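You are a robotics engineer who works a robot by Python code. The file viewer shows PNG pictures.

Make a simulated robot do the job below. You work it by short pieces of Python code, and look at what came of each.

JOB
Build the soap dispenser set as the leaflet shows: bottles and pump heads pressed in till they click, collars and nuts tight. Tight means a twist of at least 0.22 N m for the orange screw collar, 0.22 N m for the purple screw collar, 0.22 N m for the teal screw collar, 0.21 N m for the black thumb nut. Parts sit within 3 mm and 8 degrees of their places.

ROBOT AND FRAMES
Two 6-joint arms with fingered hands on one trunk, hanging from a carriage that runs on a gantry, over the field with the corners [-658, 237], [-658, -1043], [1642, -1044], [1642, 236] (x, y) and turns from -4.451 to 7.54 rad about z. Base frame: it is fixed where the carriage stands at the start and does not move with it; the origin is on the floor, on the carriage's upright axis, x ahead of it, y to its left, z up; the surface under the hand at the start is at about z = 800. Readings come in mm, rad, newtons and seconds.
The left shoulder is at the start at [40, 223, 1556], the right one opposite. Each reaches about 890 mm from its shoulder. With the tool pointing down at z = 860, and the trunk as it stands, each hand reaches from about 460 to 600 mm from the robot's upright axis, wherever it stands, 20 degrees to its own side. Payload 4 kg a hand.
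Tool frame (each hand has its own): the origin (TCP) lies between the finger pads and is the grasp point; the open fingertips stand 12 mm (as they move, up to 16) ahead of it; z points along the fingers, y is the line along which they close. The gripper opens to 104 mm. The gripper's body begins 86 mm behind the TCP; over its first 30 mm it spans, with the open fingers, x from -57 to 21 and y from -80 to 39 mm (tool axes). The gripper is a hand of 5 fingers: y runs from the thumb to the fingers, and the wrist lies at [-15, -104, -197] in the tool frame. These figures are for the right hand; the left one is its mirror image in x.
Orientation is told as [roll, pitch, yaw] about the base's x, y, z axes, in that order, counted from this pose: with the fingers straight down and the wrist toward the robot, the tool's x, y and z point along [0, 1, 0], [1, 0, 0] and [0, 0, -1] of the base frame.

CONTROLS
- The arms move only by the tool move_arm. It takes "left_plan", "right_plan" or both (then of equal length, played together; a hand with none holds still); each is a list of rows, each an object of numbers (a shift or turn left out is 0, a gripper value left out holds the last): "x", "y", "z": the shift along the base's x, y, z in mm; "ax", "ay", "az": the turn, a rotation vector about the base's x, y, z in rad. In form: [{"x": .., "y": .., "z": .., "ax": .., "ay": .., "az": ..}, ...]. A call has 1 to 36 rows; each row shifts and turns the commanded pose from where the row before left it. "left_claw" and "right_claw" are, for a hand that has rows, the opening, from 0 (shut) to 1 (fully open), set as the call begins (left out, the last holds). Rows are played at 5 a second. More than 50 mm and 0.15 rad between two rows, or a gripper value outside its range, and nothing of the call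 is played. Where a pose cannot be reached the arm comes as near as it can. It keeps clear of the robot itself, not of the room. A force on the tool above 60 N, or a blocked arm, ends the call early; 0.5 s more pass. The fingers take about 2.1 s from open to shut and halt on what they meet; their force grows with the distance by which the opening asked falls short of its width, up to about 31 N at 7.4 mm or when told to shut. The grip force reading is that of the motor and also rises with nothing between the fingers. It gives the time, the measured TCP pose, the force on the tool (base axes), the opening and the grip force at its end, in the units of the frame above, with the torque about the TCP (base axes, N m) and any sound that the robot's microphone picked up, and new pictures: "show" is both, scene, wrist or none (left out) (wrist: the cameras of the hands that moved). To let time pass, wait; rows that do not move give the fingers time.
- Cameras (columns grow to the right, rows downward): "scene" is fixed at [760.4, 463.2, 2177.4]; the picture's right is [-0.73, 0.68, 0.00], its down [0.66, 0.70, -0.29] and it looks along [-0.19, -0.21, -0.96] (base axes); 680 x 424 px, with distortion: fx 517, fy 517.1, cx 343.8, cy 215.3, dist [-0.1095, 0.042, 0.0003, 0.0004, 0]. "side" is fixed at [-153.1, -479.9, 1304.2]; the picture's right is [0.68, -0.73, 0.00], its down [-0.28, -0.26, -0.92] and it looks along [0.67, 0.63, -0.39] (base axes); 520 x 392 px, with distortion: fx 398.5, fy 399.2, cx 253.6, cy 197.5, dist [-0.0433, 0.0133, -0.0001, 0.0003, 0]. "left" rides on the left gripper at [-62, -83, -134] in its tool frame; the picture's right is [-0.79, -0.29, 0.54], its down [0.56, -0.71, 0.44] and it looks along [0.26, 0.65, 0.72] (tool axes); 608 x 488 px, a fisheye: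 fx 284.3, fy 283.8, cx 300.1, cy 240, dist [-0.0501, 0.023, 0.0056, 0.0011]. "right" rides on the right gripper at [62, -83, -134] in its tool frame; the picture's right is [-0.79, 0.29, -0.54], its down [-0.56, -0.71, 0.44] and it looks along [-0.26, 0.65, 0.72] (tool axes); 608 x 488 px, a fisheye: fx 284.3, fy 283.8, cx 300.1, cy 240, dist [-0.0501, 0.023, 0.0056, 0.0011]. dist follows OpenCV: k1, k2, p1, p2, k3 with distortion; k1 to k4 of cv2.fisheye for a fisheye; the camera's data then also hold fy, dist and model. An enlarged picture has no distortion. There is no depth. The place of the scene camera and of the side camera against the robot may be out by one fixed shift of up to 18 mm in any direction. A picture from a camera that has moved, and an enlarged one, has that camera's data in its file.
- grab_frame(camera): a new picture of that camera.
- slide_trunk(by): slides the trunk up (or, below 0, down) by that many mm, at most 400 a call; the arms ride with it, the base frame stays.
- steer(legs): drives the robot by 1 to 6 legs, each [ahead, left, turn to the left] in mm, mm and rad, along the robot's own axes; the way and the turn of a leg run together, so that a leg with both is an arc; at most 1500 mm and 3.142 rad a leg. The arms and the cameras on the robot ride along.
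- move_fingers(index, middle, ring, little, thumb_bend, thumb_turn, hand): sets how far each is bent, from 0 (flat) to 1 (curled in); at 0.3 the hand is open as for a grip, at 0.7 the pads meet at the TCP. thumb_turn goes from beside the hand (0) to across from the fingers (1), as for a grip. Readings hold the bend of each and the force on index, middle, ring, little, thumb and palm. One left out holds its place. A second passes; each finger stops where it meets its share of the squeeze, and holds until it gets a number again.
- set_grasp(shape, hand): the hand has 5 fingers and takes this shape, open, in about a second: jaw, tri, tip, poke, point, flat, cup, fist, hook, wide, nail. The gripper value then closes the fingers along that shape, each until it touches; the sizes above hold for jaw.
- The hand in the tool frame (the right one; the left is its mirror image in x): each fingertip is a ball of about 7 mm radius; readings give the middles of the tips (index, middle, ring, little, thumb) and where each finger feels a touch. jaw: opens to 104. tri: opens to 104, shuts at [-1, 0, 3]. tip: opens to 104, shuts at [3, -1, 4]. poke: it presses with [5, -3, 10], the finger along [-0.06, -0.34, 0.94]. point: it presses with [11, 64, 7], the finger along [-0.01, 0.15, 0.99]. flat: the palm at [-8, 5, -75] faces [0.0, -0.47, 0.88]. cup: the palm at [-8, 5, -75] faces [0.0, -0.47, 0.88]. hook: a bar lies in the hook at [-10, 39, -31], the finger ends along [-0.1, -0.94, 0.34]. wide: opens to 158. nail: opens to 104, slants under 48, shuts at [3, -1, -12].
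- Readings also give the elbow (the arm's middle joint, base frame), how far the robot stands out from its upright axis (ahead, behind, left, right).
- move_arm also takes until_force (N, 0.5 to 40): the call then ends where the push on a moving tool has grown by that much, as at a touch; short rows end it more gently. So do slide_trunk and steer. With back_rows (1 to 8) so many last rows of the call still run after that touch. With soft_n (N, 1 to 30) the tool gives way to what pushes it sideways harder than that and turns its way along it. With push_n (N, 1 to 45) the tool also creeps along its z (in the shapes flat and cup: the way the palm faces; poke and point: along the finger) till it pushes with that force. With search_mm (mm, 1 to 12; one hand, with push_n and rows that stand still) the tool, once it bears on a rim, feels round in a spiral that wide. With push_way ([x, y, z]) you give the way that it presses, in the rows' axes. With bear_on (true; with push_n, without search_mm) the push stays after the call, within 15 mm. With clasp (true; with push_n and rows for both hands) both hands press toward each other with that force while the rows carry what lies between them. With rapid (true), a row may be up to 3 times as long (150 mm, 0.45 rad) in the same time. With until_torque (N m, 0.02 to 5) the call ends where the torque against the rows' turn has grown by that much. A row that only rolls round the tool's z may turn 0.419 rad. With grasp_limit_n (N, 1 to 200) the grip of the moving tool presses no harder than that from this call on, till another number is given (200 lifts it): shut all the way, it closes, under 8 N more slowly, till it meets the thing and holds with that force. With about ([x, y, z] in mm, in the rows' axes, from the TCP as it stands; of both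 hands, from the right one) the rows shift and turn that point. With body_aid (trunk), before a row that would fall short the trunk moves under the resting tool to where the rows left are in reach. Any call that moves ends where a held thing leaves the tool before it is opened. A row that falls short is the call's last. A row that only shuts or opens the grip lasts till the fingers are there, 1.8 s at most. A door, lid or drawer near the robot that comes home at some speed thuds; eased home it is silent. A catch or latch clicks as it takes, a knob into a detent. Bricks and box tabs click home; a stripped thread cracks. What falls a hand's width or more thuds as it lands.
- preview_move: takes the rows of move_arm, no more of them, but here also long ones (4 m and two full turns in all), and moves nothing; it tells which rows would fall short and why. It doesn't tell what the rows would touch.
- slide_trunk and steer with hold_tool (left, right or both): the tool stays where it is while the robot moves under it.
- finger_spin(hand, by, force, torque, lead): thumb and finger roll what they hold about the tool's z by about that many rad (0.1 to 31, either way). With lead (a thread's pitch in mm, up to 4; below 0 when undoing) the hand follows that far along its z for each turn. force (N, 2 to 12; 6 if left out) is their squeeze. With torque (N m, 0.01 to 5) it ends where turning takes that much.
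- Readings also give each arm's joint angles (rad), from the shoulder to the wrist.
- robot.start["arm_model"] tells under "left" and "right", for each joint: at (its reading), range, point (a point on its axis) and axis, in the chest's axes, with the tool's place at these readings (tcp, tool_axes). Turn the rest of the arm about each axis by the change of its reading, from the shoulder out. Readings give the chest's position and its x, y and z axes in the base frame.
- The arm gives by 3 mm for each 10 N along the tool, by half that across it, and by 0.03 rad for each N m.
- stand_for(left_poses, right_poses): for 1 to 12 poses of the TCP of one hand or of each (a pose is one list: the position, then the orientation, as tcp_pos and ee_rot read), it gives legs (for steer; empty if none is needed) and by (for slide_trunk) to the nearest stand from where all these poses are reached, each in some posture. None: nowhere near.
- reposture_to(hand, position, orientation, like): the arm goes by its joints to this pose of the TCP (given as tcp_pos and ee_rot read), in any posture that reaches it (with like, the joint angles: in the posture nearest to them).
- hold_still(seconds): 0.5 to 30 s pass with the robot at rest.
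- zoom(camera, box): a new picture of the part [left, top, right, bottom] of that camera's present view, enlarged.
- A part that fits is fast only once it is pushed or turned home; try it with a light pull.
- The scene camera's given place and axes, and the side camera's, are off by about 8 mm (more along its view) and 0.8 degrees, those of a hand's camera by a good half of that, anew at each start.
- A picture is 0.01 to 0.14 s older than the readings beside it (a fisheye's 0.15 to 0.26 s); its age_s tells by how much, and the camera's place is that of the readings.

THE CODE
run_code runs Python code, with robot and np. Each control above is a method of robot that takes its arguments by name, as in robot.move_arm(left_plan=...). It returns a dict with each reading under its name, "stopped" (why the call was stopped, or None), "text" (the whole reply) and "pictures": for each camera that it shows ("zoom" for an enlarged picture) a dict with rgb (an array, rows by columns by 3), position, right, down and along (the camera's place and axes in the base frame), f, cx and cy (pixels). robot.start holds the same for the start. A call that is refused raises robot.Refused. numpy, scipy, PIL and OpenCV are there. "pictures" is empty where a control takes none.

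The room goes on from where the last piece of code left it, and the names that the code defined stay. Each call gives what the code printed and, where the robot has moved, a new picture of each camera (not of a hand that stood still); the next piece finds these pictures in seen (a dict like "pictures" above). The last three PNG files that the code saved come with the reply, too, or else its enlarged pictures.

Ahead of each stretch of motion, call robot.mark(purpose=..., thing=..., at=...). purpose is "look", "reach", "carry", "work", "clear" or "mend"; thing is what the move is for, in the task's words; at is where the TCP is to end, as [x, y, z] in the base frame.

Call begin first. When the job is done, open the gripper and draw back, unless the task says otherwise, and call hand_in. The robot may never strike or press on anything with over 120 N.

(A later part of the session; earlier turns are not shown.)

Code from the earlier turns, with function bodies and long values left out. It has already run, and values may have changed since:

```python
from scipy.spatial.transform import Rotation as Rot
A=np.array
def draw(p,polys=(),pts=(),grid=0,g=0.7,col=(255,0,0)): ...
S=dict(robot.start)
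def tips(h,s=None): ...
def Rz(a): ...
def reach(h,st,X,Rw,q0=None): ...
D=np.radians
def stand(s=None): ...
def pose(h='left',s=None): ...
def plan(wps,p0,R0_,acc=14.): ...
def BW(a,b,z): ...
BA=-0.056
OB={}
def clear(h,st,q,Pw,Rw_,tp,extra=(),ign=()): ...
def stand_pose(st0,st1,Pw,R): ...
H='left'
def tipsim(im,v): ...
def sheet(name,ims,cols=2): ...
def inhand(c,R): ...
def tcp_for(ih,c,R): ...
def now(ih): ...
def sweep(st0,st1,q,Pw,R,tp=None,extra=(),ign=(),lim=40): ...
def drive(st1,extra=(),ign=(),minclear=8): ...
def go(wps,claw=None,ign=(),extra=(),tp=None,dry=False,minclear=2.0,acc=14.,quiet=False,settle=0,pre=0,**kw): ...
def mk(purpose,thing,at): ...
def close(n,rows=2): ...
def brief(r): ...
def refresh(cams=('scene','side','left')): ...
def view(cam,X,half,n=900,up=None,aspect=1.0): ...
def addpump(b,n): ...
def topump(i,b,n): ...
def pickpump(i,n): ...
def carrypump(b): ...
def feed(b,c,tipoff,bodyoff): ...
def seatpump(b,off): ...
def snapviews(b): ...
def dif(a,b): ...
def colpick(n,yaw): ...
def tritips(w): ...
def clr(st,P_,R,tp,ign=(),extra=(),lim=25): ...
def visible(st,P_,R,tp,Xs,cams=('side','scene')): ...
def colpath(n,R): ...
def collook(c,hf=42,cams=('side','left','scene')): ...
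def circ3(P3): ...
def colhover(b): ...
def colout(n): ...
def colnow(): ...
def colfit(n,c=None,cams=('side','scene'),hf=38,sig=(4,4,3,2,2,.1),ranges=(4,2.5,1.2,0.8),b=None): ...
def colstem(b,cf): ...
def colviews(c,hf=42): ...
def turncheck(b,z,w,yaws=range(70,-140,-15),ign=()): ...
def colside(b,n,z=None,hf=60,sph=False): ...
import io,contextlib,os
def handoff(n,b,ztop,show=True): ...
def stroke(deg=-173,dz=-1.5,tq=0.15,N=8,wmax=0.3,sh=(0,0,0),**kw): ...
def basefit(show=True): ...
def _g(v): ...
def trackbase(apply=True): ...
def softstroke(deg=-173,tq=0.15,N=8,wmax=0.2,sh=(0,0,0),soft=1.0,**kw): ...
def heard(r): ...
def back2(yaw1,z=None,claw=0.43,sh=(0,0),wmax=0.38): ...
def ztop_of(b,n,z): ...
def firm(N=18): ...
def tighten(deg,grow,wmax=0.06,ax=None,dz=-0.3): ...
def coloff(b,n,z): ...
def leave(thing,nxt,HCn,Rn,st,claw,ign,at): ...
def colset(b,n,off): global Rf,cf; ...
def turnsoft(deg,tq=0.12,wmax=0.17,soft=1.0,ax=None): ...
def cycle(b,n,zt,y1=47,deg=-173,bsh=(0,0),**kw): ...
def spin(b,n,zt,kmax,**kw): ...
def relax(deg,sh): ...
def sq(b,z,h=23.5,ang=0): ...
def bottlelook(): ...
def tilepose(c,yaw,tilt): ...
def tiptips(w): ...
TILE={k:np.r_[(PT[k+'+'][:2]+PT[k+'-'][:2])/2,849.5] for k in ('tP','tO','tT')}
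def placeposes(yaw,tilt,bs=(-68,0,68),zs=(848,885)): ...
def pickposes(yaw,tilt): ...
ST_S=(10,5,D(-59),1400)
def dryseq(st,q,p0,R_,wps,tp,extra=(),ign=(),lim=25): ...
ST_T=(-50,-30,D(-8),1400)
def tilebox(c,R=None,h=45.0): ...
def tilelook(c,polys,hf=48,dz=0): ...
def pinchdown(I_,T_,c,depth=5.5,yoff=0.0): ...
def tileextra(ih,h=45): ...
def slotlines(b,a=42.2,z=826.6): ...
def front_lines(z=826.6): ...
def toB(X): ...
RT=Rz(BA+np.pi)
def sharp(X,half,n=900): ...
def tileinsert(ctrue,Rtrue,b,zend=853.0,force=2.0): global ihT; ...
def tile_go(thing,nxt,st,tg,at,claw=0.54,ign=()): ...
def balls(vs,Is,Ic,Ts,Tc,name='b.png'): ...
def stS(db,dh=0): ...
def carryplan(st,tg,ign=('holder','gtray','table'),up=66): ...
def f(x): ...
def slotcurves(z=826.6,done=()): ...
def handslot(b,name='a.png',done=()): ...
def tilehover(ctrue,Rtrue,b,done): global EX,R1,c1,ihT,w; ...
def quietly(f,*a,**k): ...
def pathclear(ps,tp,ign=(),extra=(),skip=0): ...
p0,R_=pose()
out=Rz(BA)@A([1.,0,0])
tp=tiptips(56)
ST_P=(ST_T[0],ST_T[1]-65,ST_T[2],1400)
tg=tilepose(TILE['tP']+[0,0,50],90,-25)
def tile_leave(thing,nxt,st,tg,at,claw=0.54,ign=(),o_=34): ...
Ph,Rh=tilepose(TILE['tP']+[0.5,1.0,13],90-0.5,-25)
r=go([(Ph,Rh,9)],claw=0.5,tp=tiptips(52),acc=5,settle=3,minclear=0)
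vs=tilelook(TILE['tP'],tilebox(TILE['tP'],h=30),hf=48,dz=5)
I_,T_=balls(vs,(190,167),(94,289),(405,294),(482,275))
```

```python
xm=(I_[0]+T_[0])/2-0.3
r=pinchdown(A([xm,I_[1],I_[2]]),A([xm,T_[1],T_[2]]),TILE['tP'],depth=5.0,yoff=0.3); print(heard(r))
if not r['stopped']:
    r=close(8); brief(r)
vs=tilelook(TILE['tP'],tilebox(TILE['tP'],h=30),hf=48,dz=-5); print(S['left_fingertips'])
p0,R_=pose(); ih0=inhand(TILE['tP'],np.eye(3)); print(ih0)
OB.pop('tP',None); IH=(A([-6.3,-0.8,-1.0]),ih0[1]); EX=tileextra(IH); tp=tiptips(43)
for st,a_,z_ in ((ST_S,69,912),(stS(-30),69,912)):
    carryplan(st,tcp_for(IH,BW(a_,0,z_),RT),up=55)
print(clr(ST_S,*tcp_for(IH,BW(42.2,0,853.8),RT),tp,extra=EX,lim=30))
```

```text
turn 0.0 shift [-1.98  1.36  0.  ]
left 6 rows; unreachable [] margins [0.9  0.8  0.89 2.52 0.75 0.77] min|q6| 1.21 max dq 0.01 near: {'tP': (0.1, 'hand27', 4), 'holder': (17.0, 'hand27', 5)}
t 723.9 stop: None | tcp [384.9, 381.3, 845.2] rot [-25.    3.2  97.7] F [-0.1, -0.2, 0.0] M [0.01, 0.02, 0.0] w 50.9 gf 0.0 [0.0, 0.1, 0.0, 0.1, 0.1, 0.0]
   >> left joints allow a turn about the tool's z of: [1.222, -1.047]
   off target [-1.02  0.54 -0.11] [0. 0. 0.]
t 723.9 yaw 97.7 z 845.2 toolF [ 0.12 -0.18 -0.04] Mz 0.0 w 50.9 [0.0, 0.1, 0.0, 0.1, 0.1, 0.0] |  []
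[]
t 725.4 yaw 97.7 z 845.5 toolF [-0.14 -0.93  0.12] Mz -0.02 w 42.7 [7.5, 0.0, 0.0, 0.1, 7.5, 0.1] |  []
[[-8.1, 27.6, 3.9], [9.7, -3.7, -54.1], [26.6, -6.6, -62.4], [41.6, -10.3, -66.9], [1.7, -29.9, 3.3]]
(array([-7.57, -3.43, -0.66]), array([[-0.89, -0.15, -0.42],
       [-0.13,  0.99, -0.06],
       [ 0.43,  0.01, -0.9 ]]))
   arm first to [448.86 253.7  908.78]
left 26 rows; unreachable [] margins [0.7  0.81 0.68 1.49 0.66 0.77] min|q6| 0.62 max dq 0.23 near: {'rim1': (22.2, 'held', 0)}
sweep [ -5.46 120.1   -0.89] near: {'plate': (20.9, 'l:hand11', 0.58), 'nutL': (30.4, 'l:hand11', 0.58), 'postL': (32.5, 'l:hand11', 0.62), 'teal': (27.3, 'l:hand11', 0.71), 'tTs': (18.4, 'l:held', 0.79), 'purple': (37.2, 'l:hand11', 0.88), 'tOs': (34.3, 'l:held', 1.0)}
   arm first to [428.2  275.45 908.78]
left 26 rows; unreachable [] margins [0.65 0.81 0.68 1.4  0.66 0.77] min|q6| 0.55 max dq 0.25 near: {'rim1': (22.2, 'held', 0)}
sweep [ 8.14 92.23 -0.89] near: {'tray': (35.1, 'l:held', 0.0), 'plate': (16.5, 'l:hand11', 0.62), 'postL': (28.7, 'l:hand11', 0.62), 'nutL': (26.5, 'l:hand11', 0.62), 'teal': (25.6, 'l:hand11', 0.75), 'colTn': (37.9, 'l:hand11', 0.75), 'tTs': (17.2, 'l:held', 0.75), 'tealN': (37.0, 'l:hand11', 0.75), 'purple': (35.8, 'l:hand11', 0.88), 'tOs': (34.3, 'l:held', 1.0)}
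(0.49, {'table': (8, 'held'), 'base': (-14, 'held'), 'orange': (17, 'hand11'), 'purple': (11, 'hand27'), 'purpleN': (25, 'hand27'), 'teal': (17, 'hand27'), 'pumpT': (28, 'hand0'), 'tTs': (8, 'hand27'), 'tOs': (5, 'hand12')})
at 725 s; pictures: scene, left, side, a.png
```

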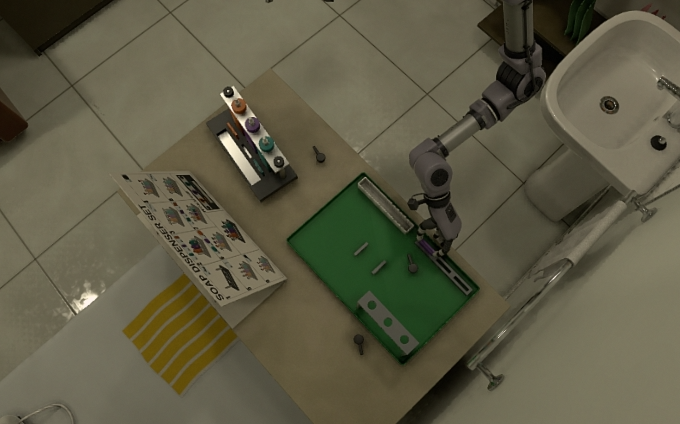

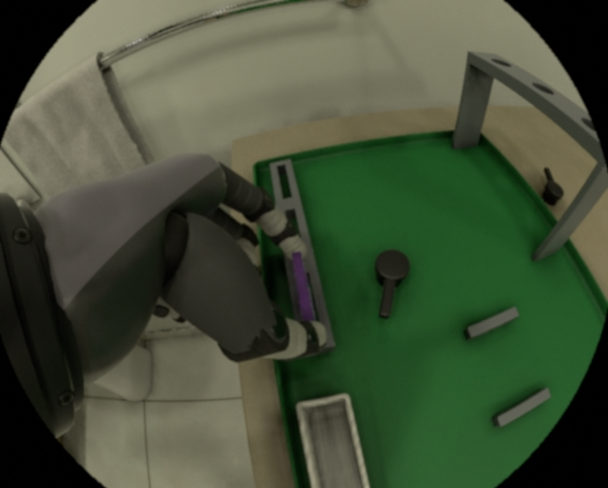

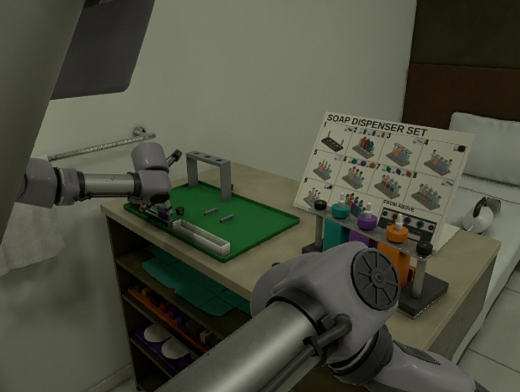

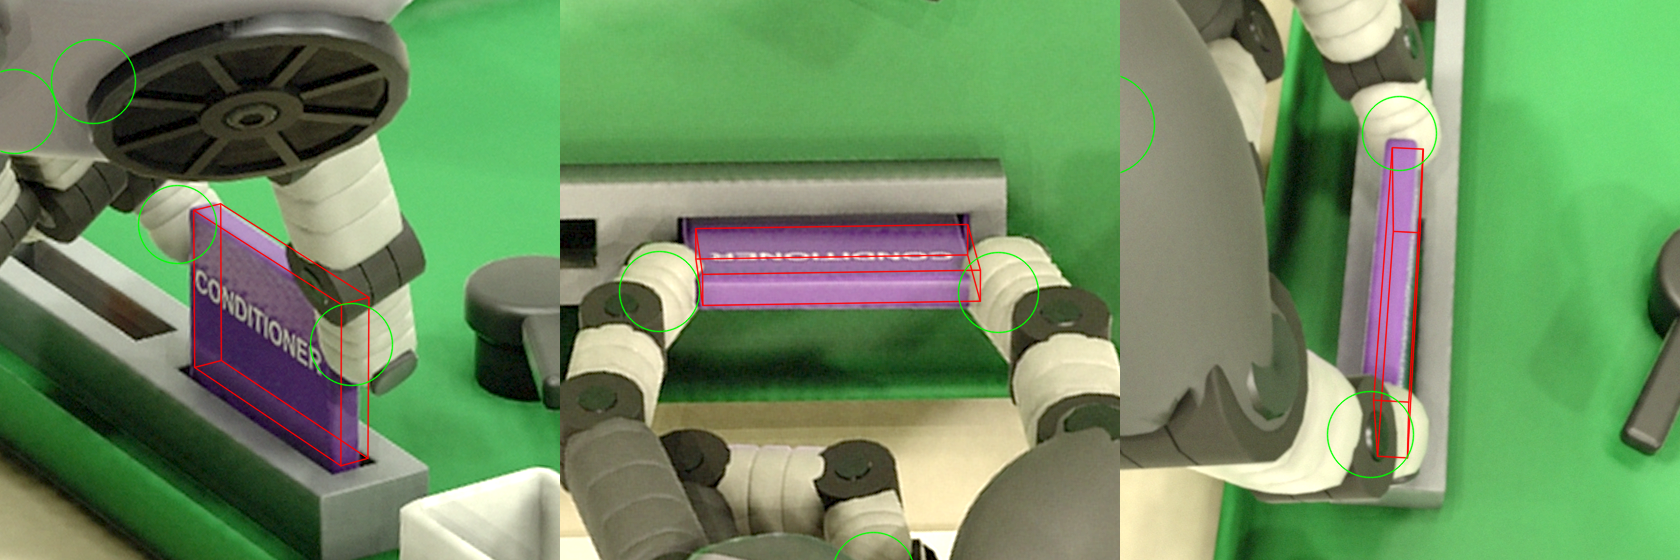

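```python
IH=(IH[0],inhand(TILE['tP'],Rz(D(-0.8)))[1]); EX=tileextra(IH)
mk('carry','purple label tile',tcp_for(IH,BW(42.2,0,853.8),RT)[0])
wps,mc,bad=carryplan(ST_S,tcp_for(IH,BW(75,0,914),RT),up=55); assert mc>20 and not bad
r=go(wps,tp=tp,extra=EX,ign=('holder','gtray','table'),settle=1); print(heard(r)); brief(r); assert not r['stopped']
c,Rt=now(IH); refresh(); vmid={cam:view(cam,c-[0,0,20],45,600) for cam in ('side','scene')}
sheet('b.png',[tipsim(draw(v,tilebox(c,Rt)),v) for v in vmid.values()],2)
r=drive(ST_S,extra=EX,ign=('holder','gtray','table')); print(heard(r))
refresh()
c1,R1,w=handslot(0,done=(68,-68))
v=sharp(c1+Rz(BA)@A([0,-8,-12.]),30); vs_=view('side',c1-[0,0,10],45,900)
sheet('c.png',[draw(v,tilebox(c1,R1),g=0.5),draw(vs_,tilebox(c1,R1))],2)
```

```text
arm first to [453.16 257.89 910.78]
left 26 rows; unreachable [] margins [0.7  0.81 0.69 1.49 0.66 0.77] min|q6| 0.62 max dq 0.23 near: {'rim1': (21.9, 'held', 0)}
sweep [ -5.46 120.1   -0.89] near: {'plate': (25.3, 'l:hand27', 0.75), 'postL': (38.5, 'l:hand27', 0.75), 'nutL': (34.9, 'l:hand27', 0.71), 'teal': (33.5, 'l:hand27', 0.83), 'tTs': (23.9, 'l:held', 0.79), 'tOs': (39.3, 'l:held', 1.0)}
left 26 rows; unreachable [] margins [0.7  0.81 0.69 1.49 0.66 0.77] min|q6| 0.62 max dq 0.23 near: {'rim1': (21.9, 'held', 0)}
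t 731.0 stop: None | tcp [454.8, 259.2, 910.3] rot [-24.9   2.8 -38.1] F [-0.3, 0.1, 0.2] M [-0.01, 0.0, -0.03] w 41.7 gf 8.2 [7.6, 0.0, 0.1, 0.0, 7.7, 0.0]
   >> left joints allow a turn about the tool's z of: [0.698, -2.443]
   off target [ 1.64  1.31 -0.48] [-0.11 -0.42 -0.19]
[]
t 731.0 yaw -38.1 z 910.3 toolF [-0.17 -0.31 -0.12] Mz -0.03 w 41.7 [7.6, 0.0, 0.1, 0.0, 7.7, 0.0] |  []
sweep [ -5.46 120.1   -0.89] near: {'plate': (26.9, 'l:hand27', 0.75), 'nutL': (36.8, 'l:hand27', 0.75), 'teal': (35.5, 'l:hand27', 0.83), 'tTs': (25.2, 'l:held', 0.79)}
t 733.9 stop: None | tcp [601.7, -167.9, 909.9] rot [-24.9   2.9 -89.3] F [-0.6, 0.0, 0.1] M [0.02, 0.01, 0.0] w 41.7 gf 7.9 [7.5, 0.1, 0.0, 0.0, 7.6, 0.0]
   stand [   9.2    5.   -59.2 1401. ]
[]
   camera shift [-1.81 -0.24  0.03  0.02  0.06  0.22] 173 pts, median |e| 0.12
   reading [ 76.68  -3.66 913.49] camera [ 75.07  -4.07 913.5 ] [ 0.29  0.22 -0.12]
at 734 s; pictures: scene, right, left, side, b.png, a.png, c.png
```

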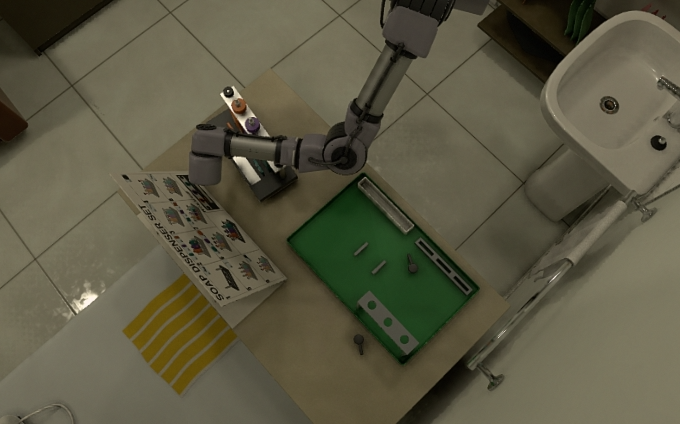

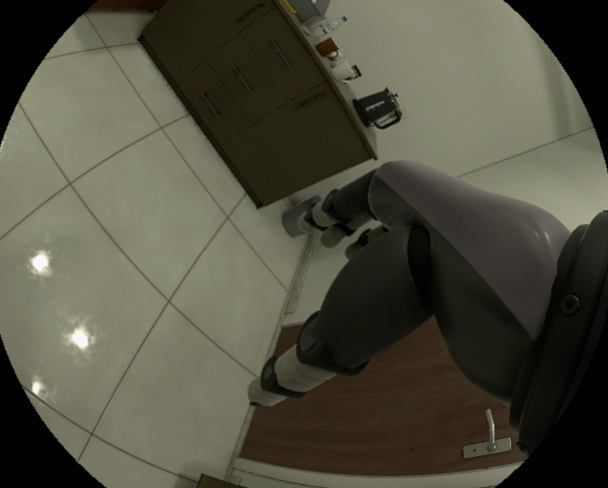

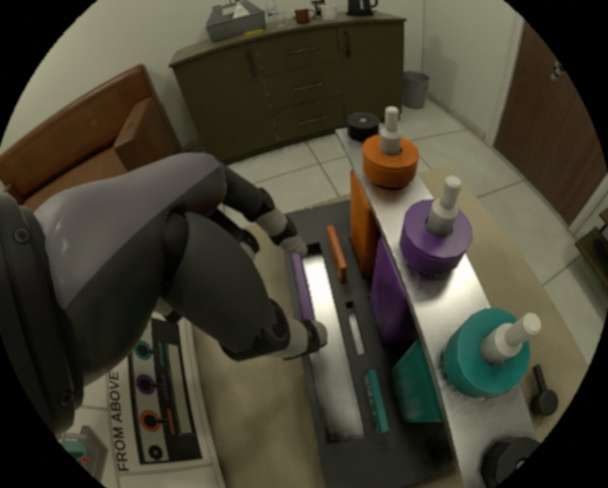

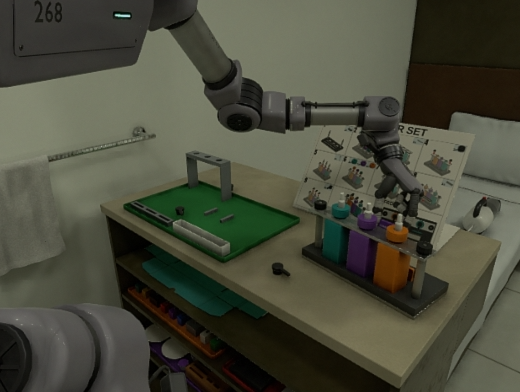

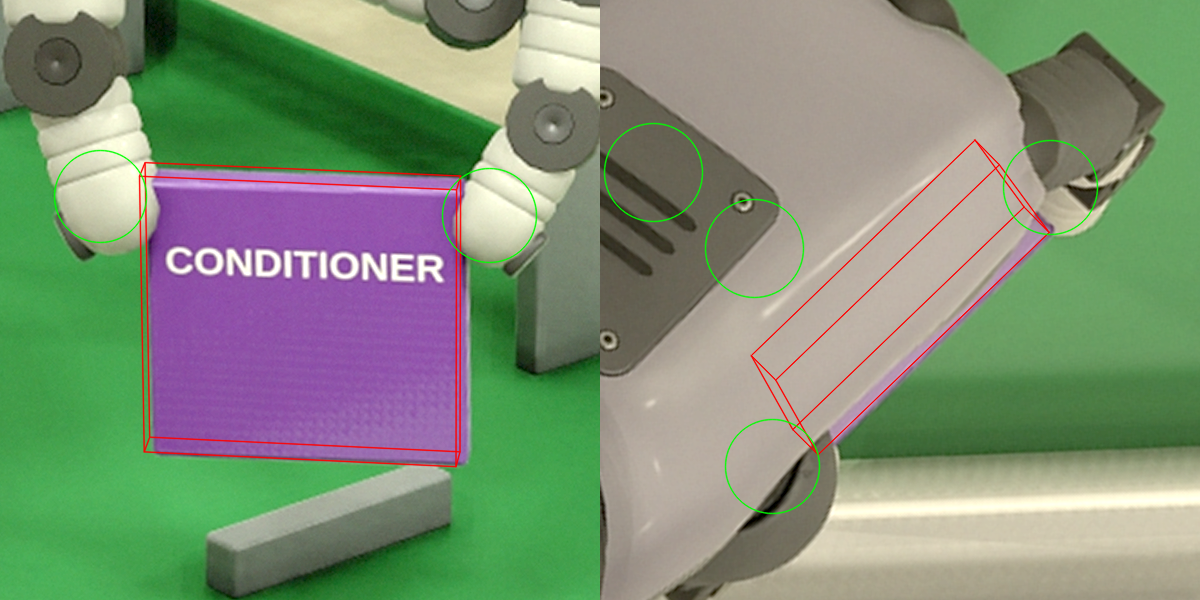

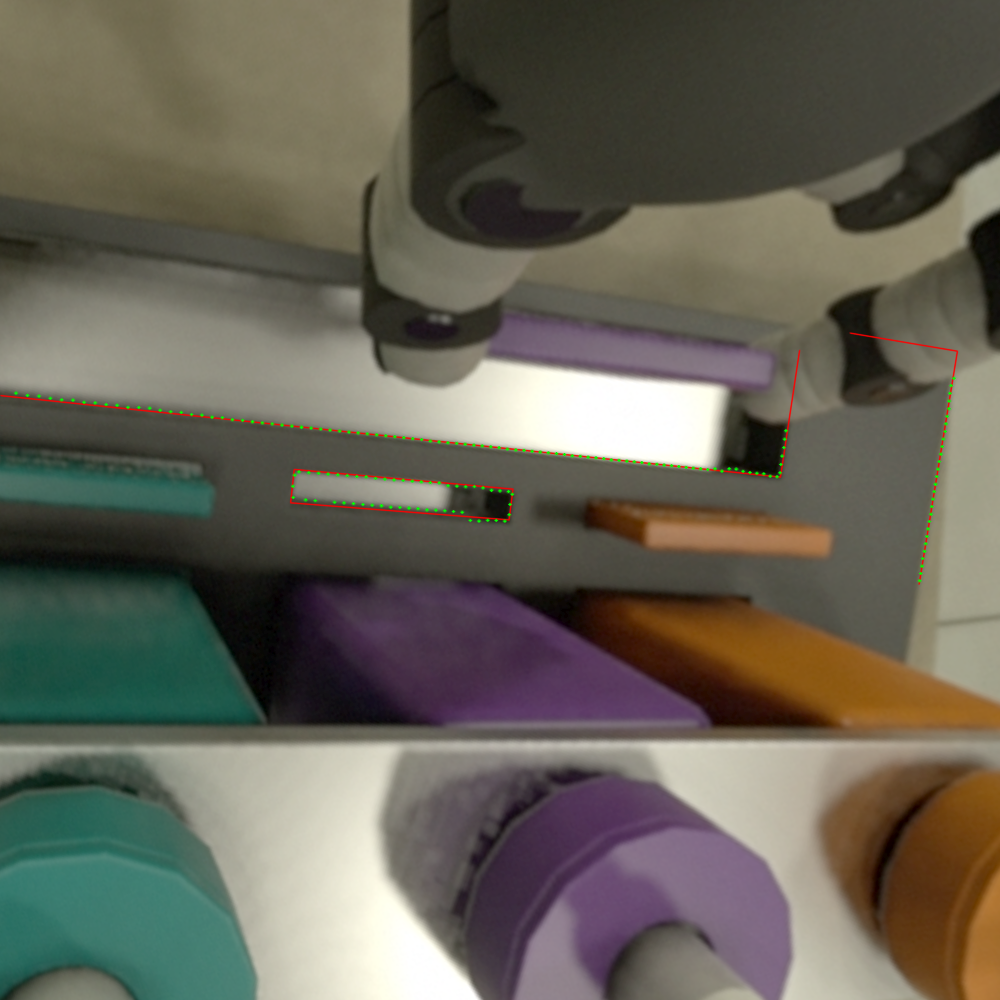

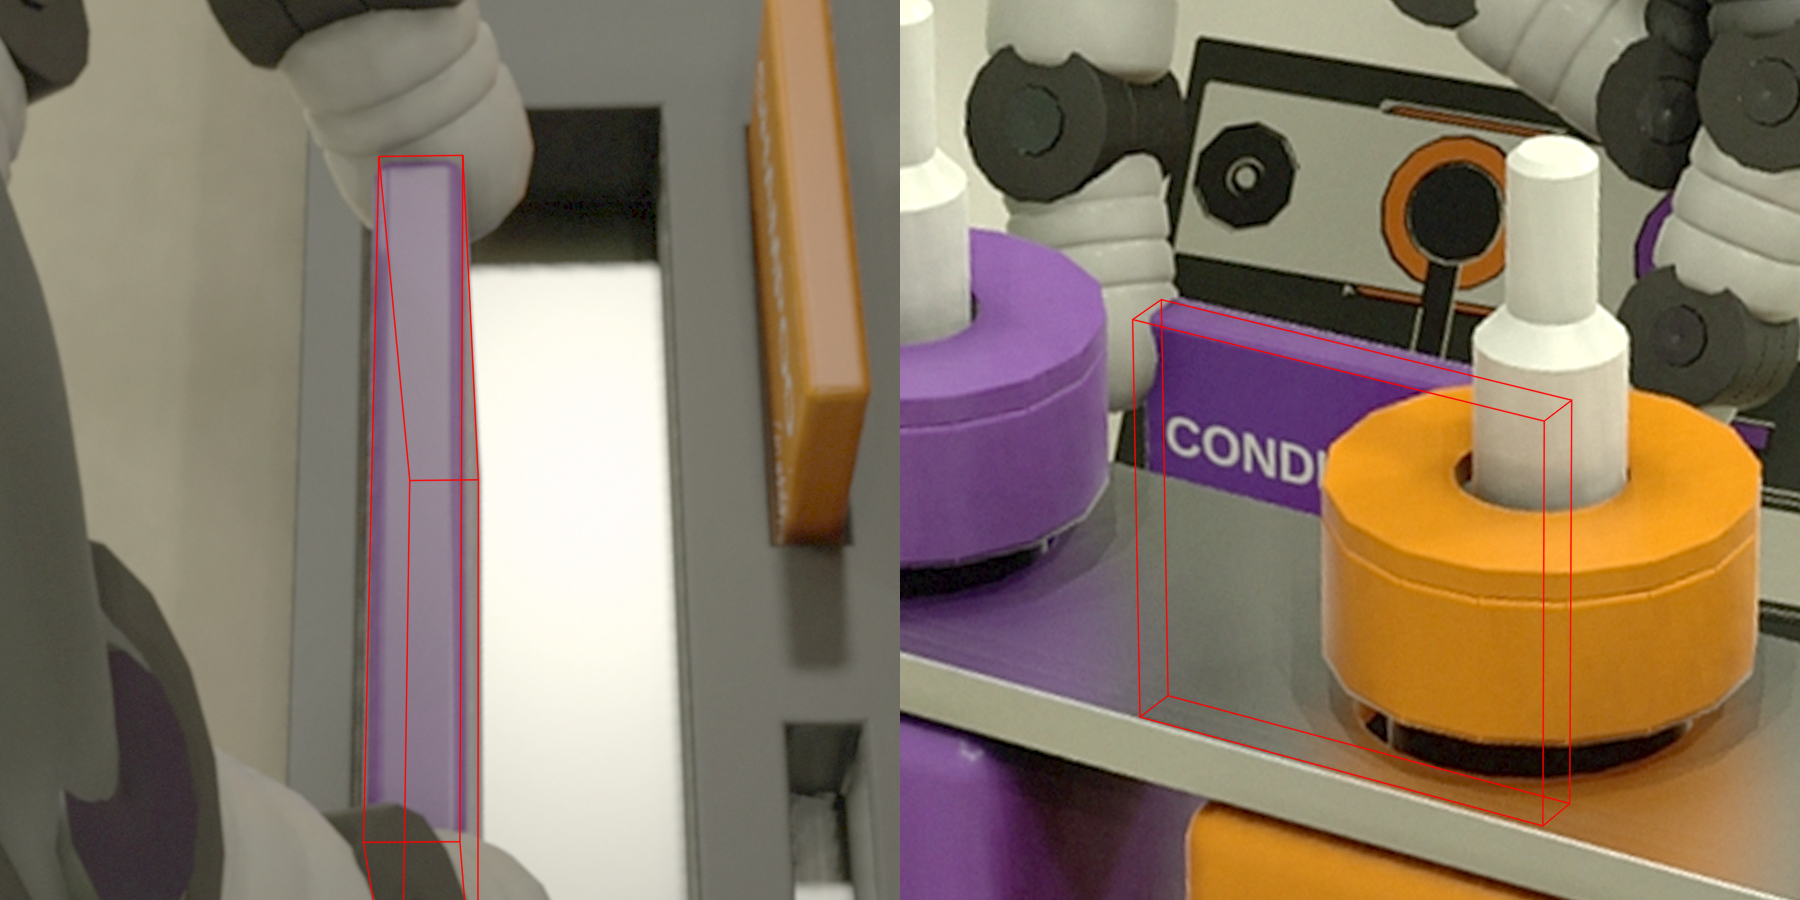

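```python
tilehover(BW(75.0,-5.2,914.0),Rz(BA+np.pi)@Rot.from_euler('xyz',[0.3,0.2,0.1],degrees=True).as_matrix(),0,(68,-68))
```

```text
left 9 rows; unreachable [] margins [1.25 1.04 1.11 1.51 0.67 2.4 ] min|q6| 1.28 max dq 0.02 near: {'tOs': (16.7, 'hand11', 8), 'base': (4.5, 'held', 8), 'purple': (13.4, 'hand27', 8), 'teal': (15.6, 'hand27', 8), 'tTs': (13.2, 'hand27', 8), 'orange': (20.0, 'hand11', 8)}
t 737.0 stop: None | tcp [569.9, -159.5, 871.8] rot [-25.3   3.2 -89.2] F [0.2, -0.4, -0.9] M [0.02, 0.01, -0.02] w 41.9 gf 8.4 [7.8, 0.1, 0.0, 0.1, 7.7, 0.1]
   >> left joints allow a turn about the tool's z of: [0.698, -2.618]
   off target [ 0.05 -1.04 -0.08] [0.01 0.3  0.18]
t 737.0 yaw -89.2 z 871.8 toolF [0.55 0.45 0.71] Mz -0.02 w 41.9 [7.8, 0.1, 0.0, 0.1, 7.7, 0.1] |  []
   camera shift [-0.07 -0.81  0.35 -0.1  -0.01  0.12] 77 pts, median |e| 0.10
   reading [ 44.09   0.5  875.44] camera [ 44.34  -0.54 875.92] [ 0.13 -0.21 -0.14]
at 737 s; pictures: scene, left, side, b.png, c.png
```

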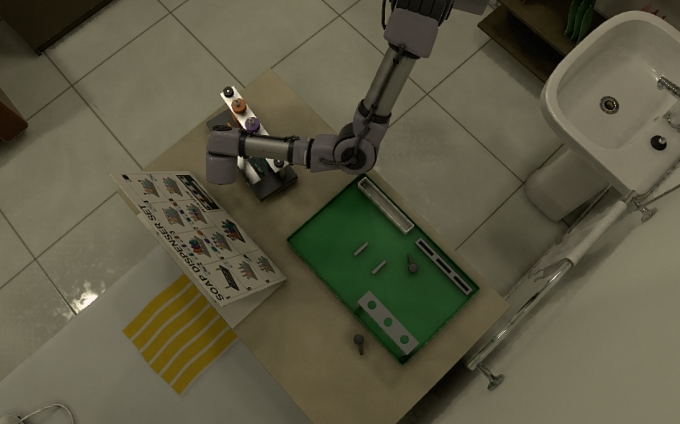

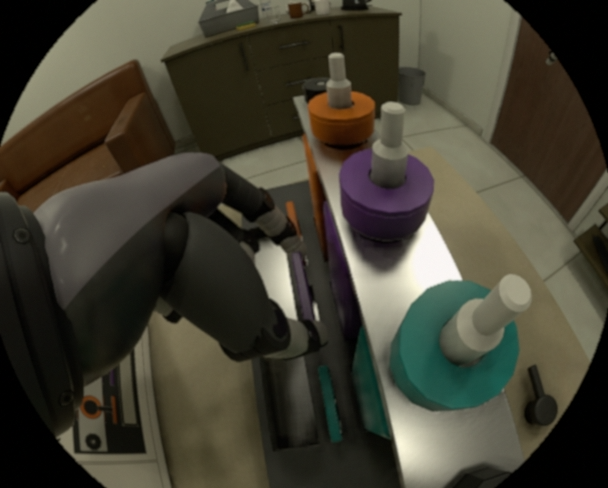

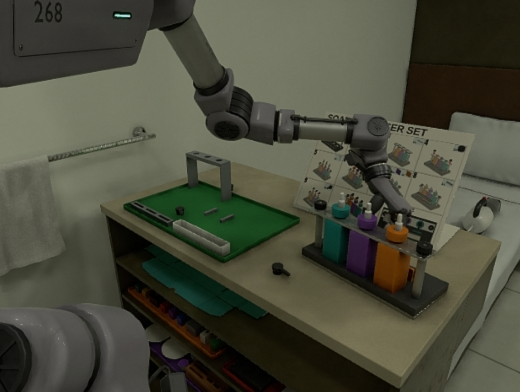

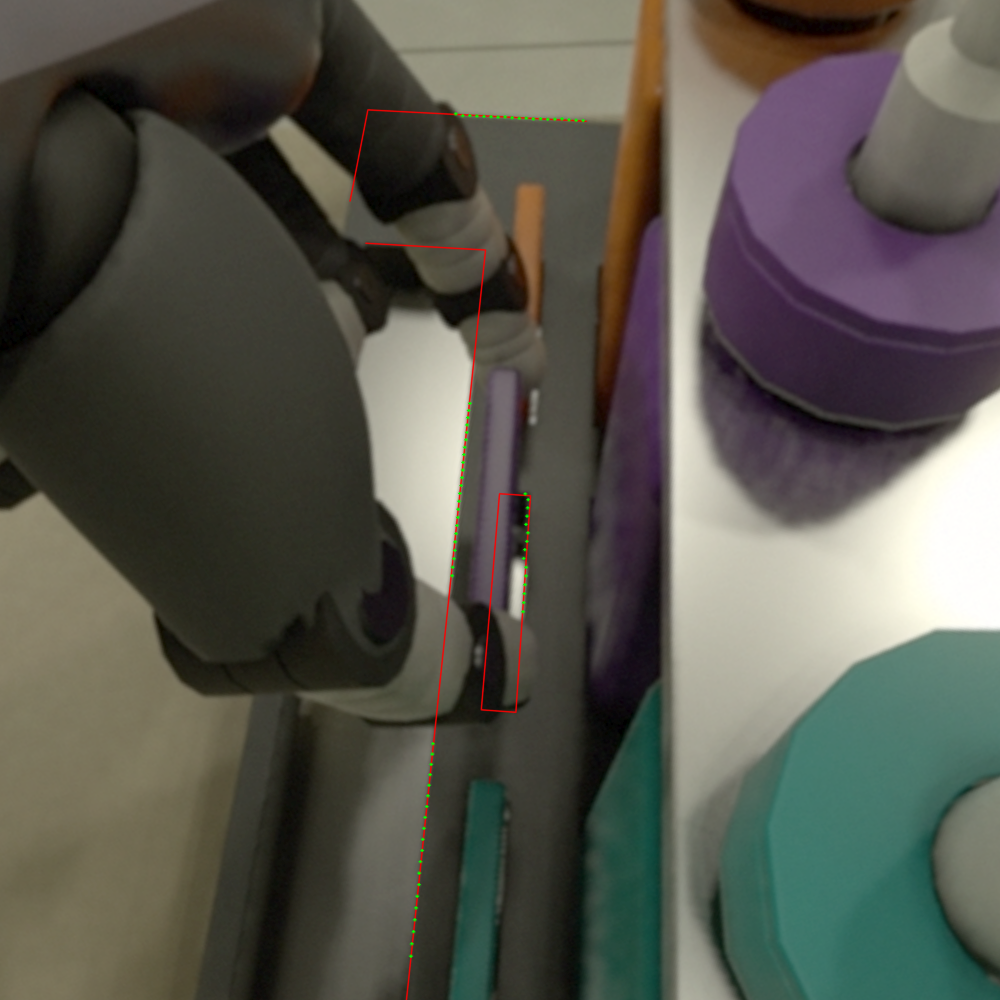

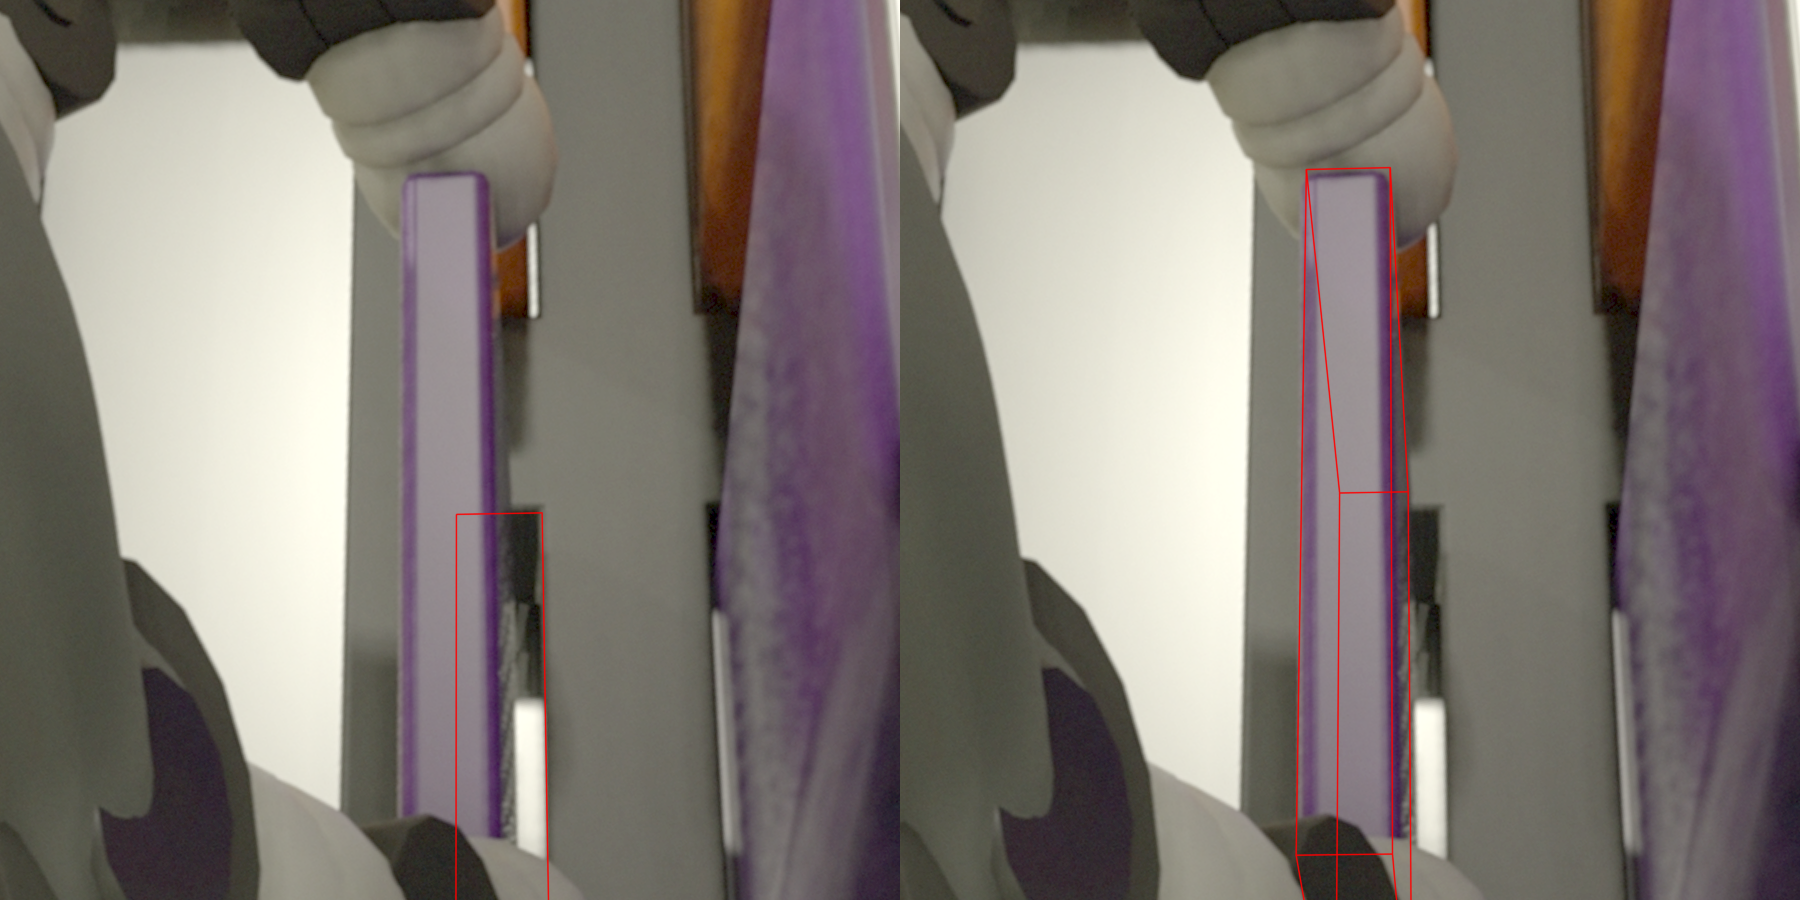

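```python
r=tileinsert(BW(44.05,-0.2,876.0),Rz(BA+np.pi+D(0.45)),0,zend=852.5)
refresh(); c1,R1,w=handslot(0,done=(68,-68),name=None)
v=sharp(BW(42.2,-12,845),30)
sheet('a.png',[draw(v,[],g=0.5),draw(v,tilebox(BW(42.2,0,853.8),RT,h=27.2)+slotlines(0),g=0.5)],2)
TRAYC=A([387.9,220.45,832.7])
def traybox(c,R=np.eye(3),h=27.5,hx=14.6,hy=94.75):
    P8=[A(c)+R@A([x,y,z]) for z in (0,-h) for x,y in ((-hx,-hy),(hx,-hy),(hx,hy),(-hx,hy))]
    return [P8[:4]+[P8[0]],P8[4:]+[P8[4]]]+[[P8[i],P8[i+4]] for i in range(4)]
ims=[]
for cam in ('side','scene'):
    for dy in (-60,60):
        v=view(cam,TRAYC+[0,dy,-10],50,700); ims.append(draw(v,traybox(TRAYC)))
sheet('b.png',ims,2)
```

```text
left 11 rows; unreachable [] margins [1.26 1.   1.14 1.54 0.72 2.32] min|q6| 1.28 max dq 0.01 near: {'orange': (17.3, 'hand11', 10), 'purple': (11.7, 'hand27', 10), 'teal': (14.8, 'hand27', 2), 'tTs': (5.3, 'hand27', 8), 'tOs': (4.1, 'hand12', 10), 'base': (12.3, 'hand11', 10)}
t 738.9 stop: stopped in row 7 (left hand): the force on the tool changed by as much as was asked; the commanded pose now lies on the row's line, as far along as the tool got | tcp [566.3, -157.5, 866.2] rot [-25.3   3.3 -89.8] F [0.3, -0.4, 0.3] M [-0.02, 0.03, -0.06] w 42.8 gf 7.8 [8.0, 0.1, 0.0, 0.0, 7.8, 0.0]
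   >> left joints allow a turn about the tool's z of: [0.698, -2.618] / stopped in row 7 (left hand): the force on the tool changed by as much as was asked; the commanded pose now lies on the row's line, as far along as the tool got
   off target [-1.79  1.6  17.9 ] [ 0.11  0.   -0.12]
t 738.9 yaw -89.8 z 866.2 toolF [ 0.13  0.38 -0.42] Mz -0.06 w 42.8 [8.0, 0.1, 0.0, 0.0, 7.8, 0.0] | stopped in row 7 (left hand): the force on the tool changed by as much []
[ 40.21   1.36 870.4 ] stopped in row 7 (left hand): the force on the tool changed by as much as was asked; the commanded pose now lies on the row's line, as far along as the tool got
   camera shift [ 0.89 -1.2   0.22 -0.08 -0.02  0.19] 67 pts, median |e| 0.01
   reading [ 40.26   2.06 869.84] camera [ 41.64   0.81 870.17] [-0.   -0.21 -0.64]
at 739 s; pictures: scene, left, side, a.png, b.png
```

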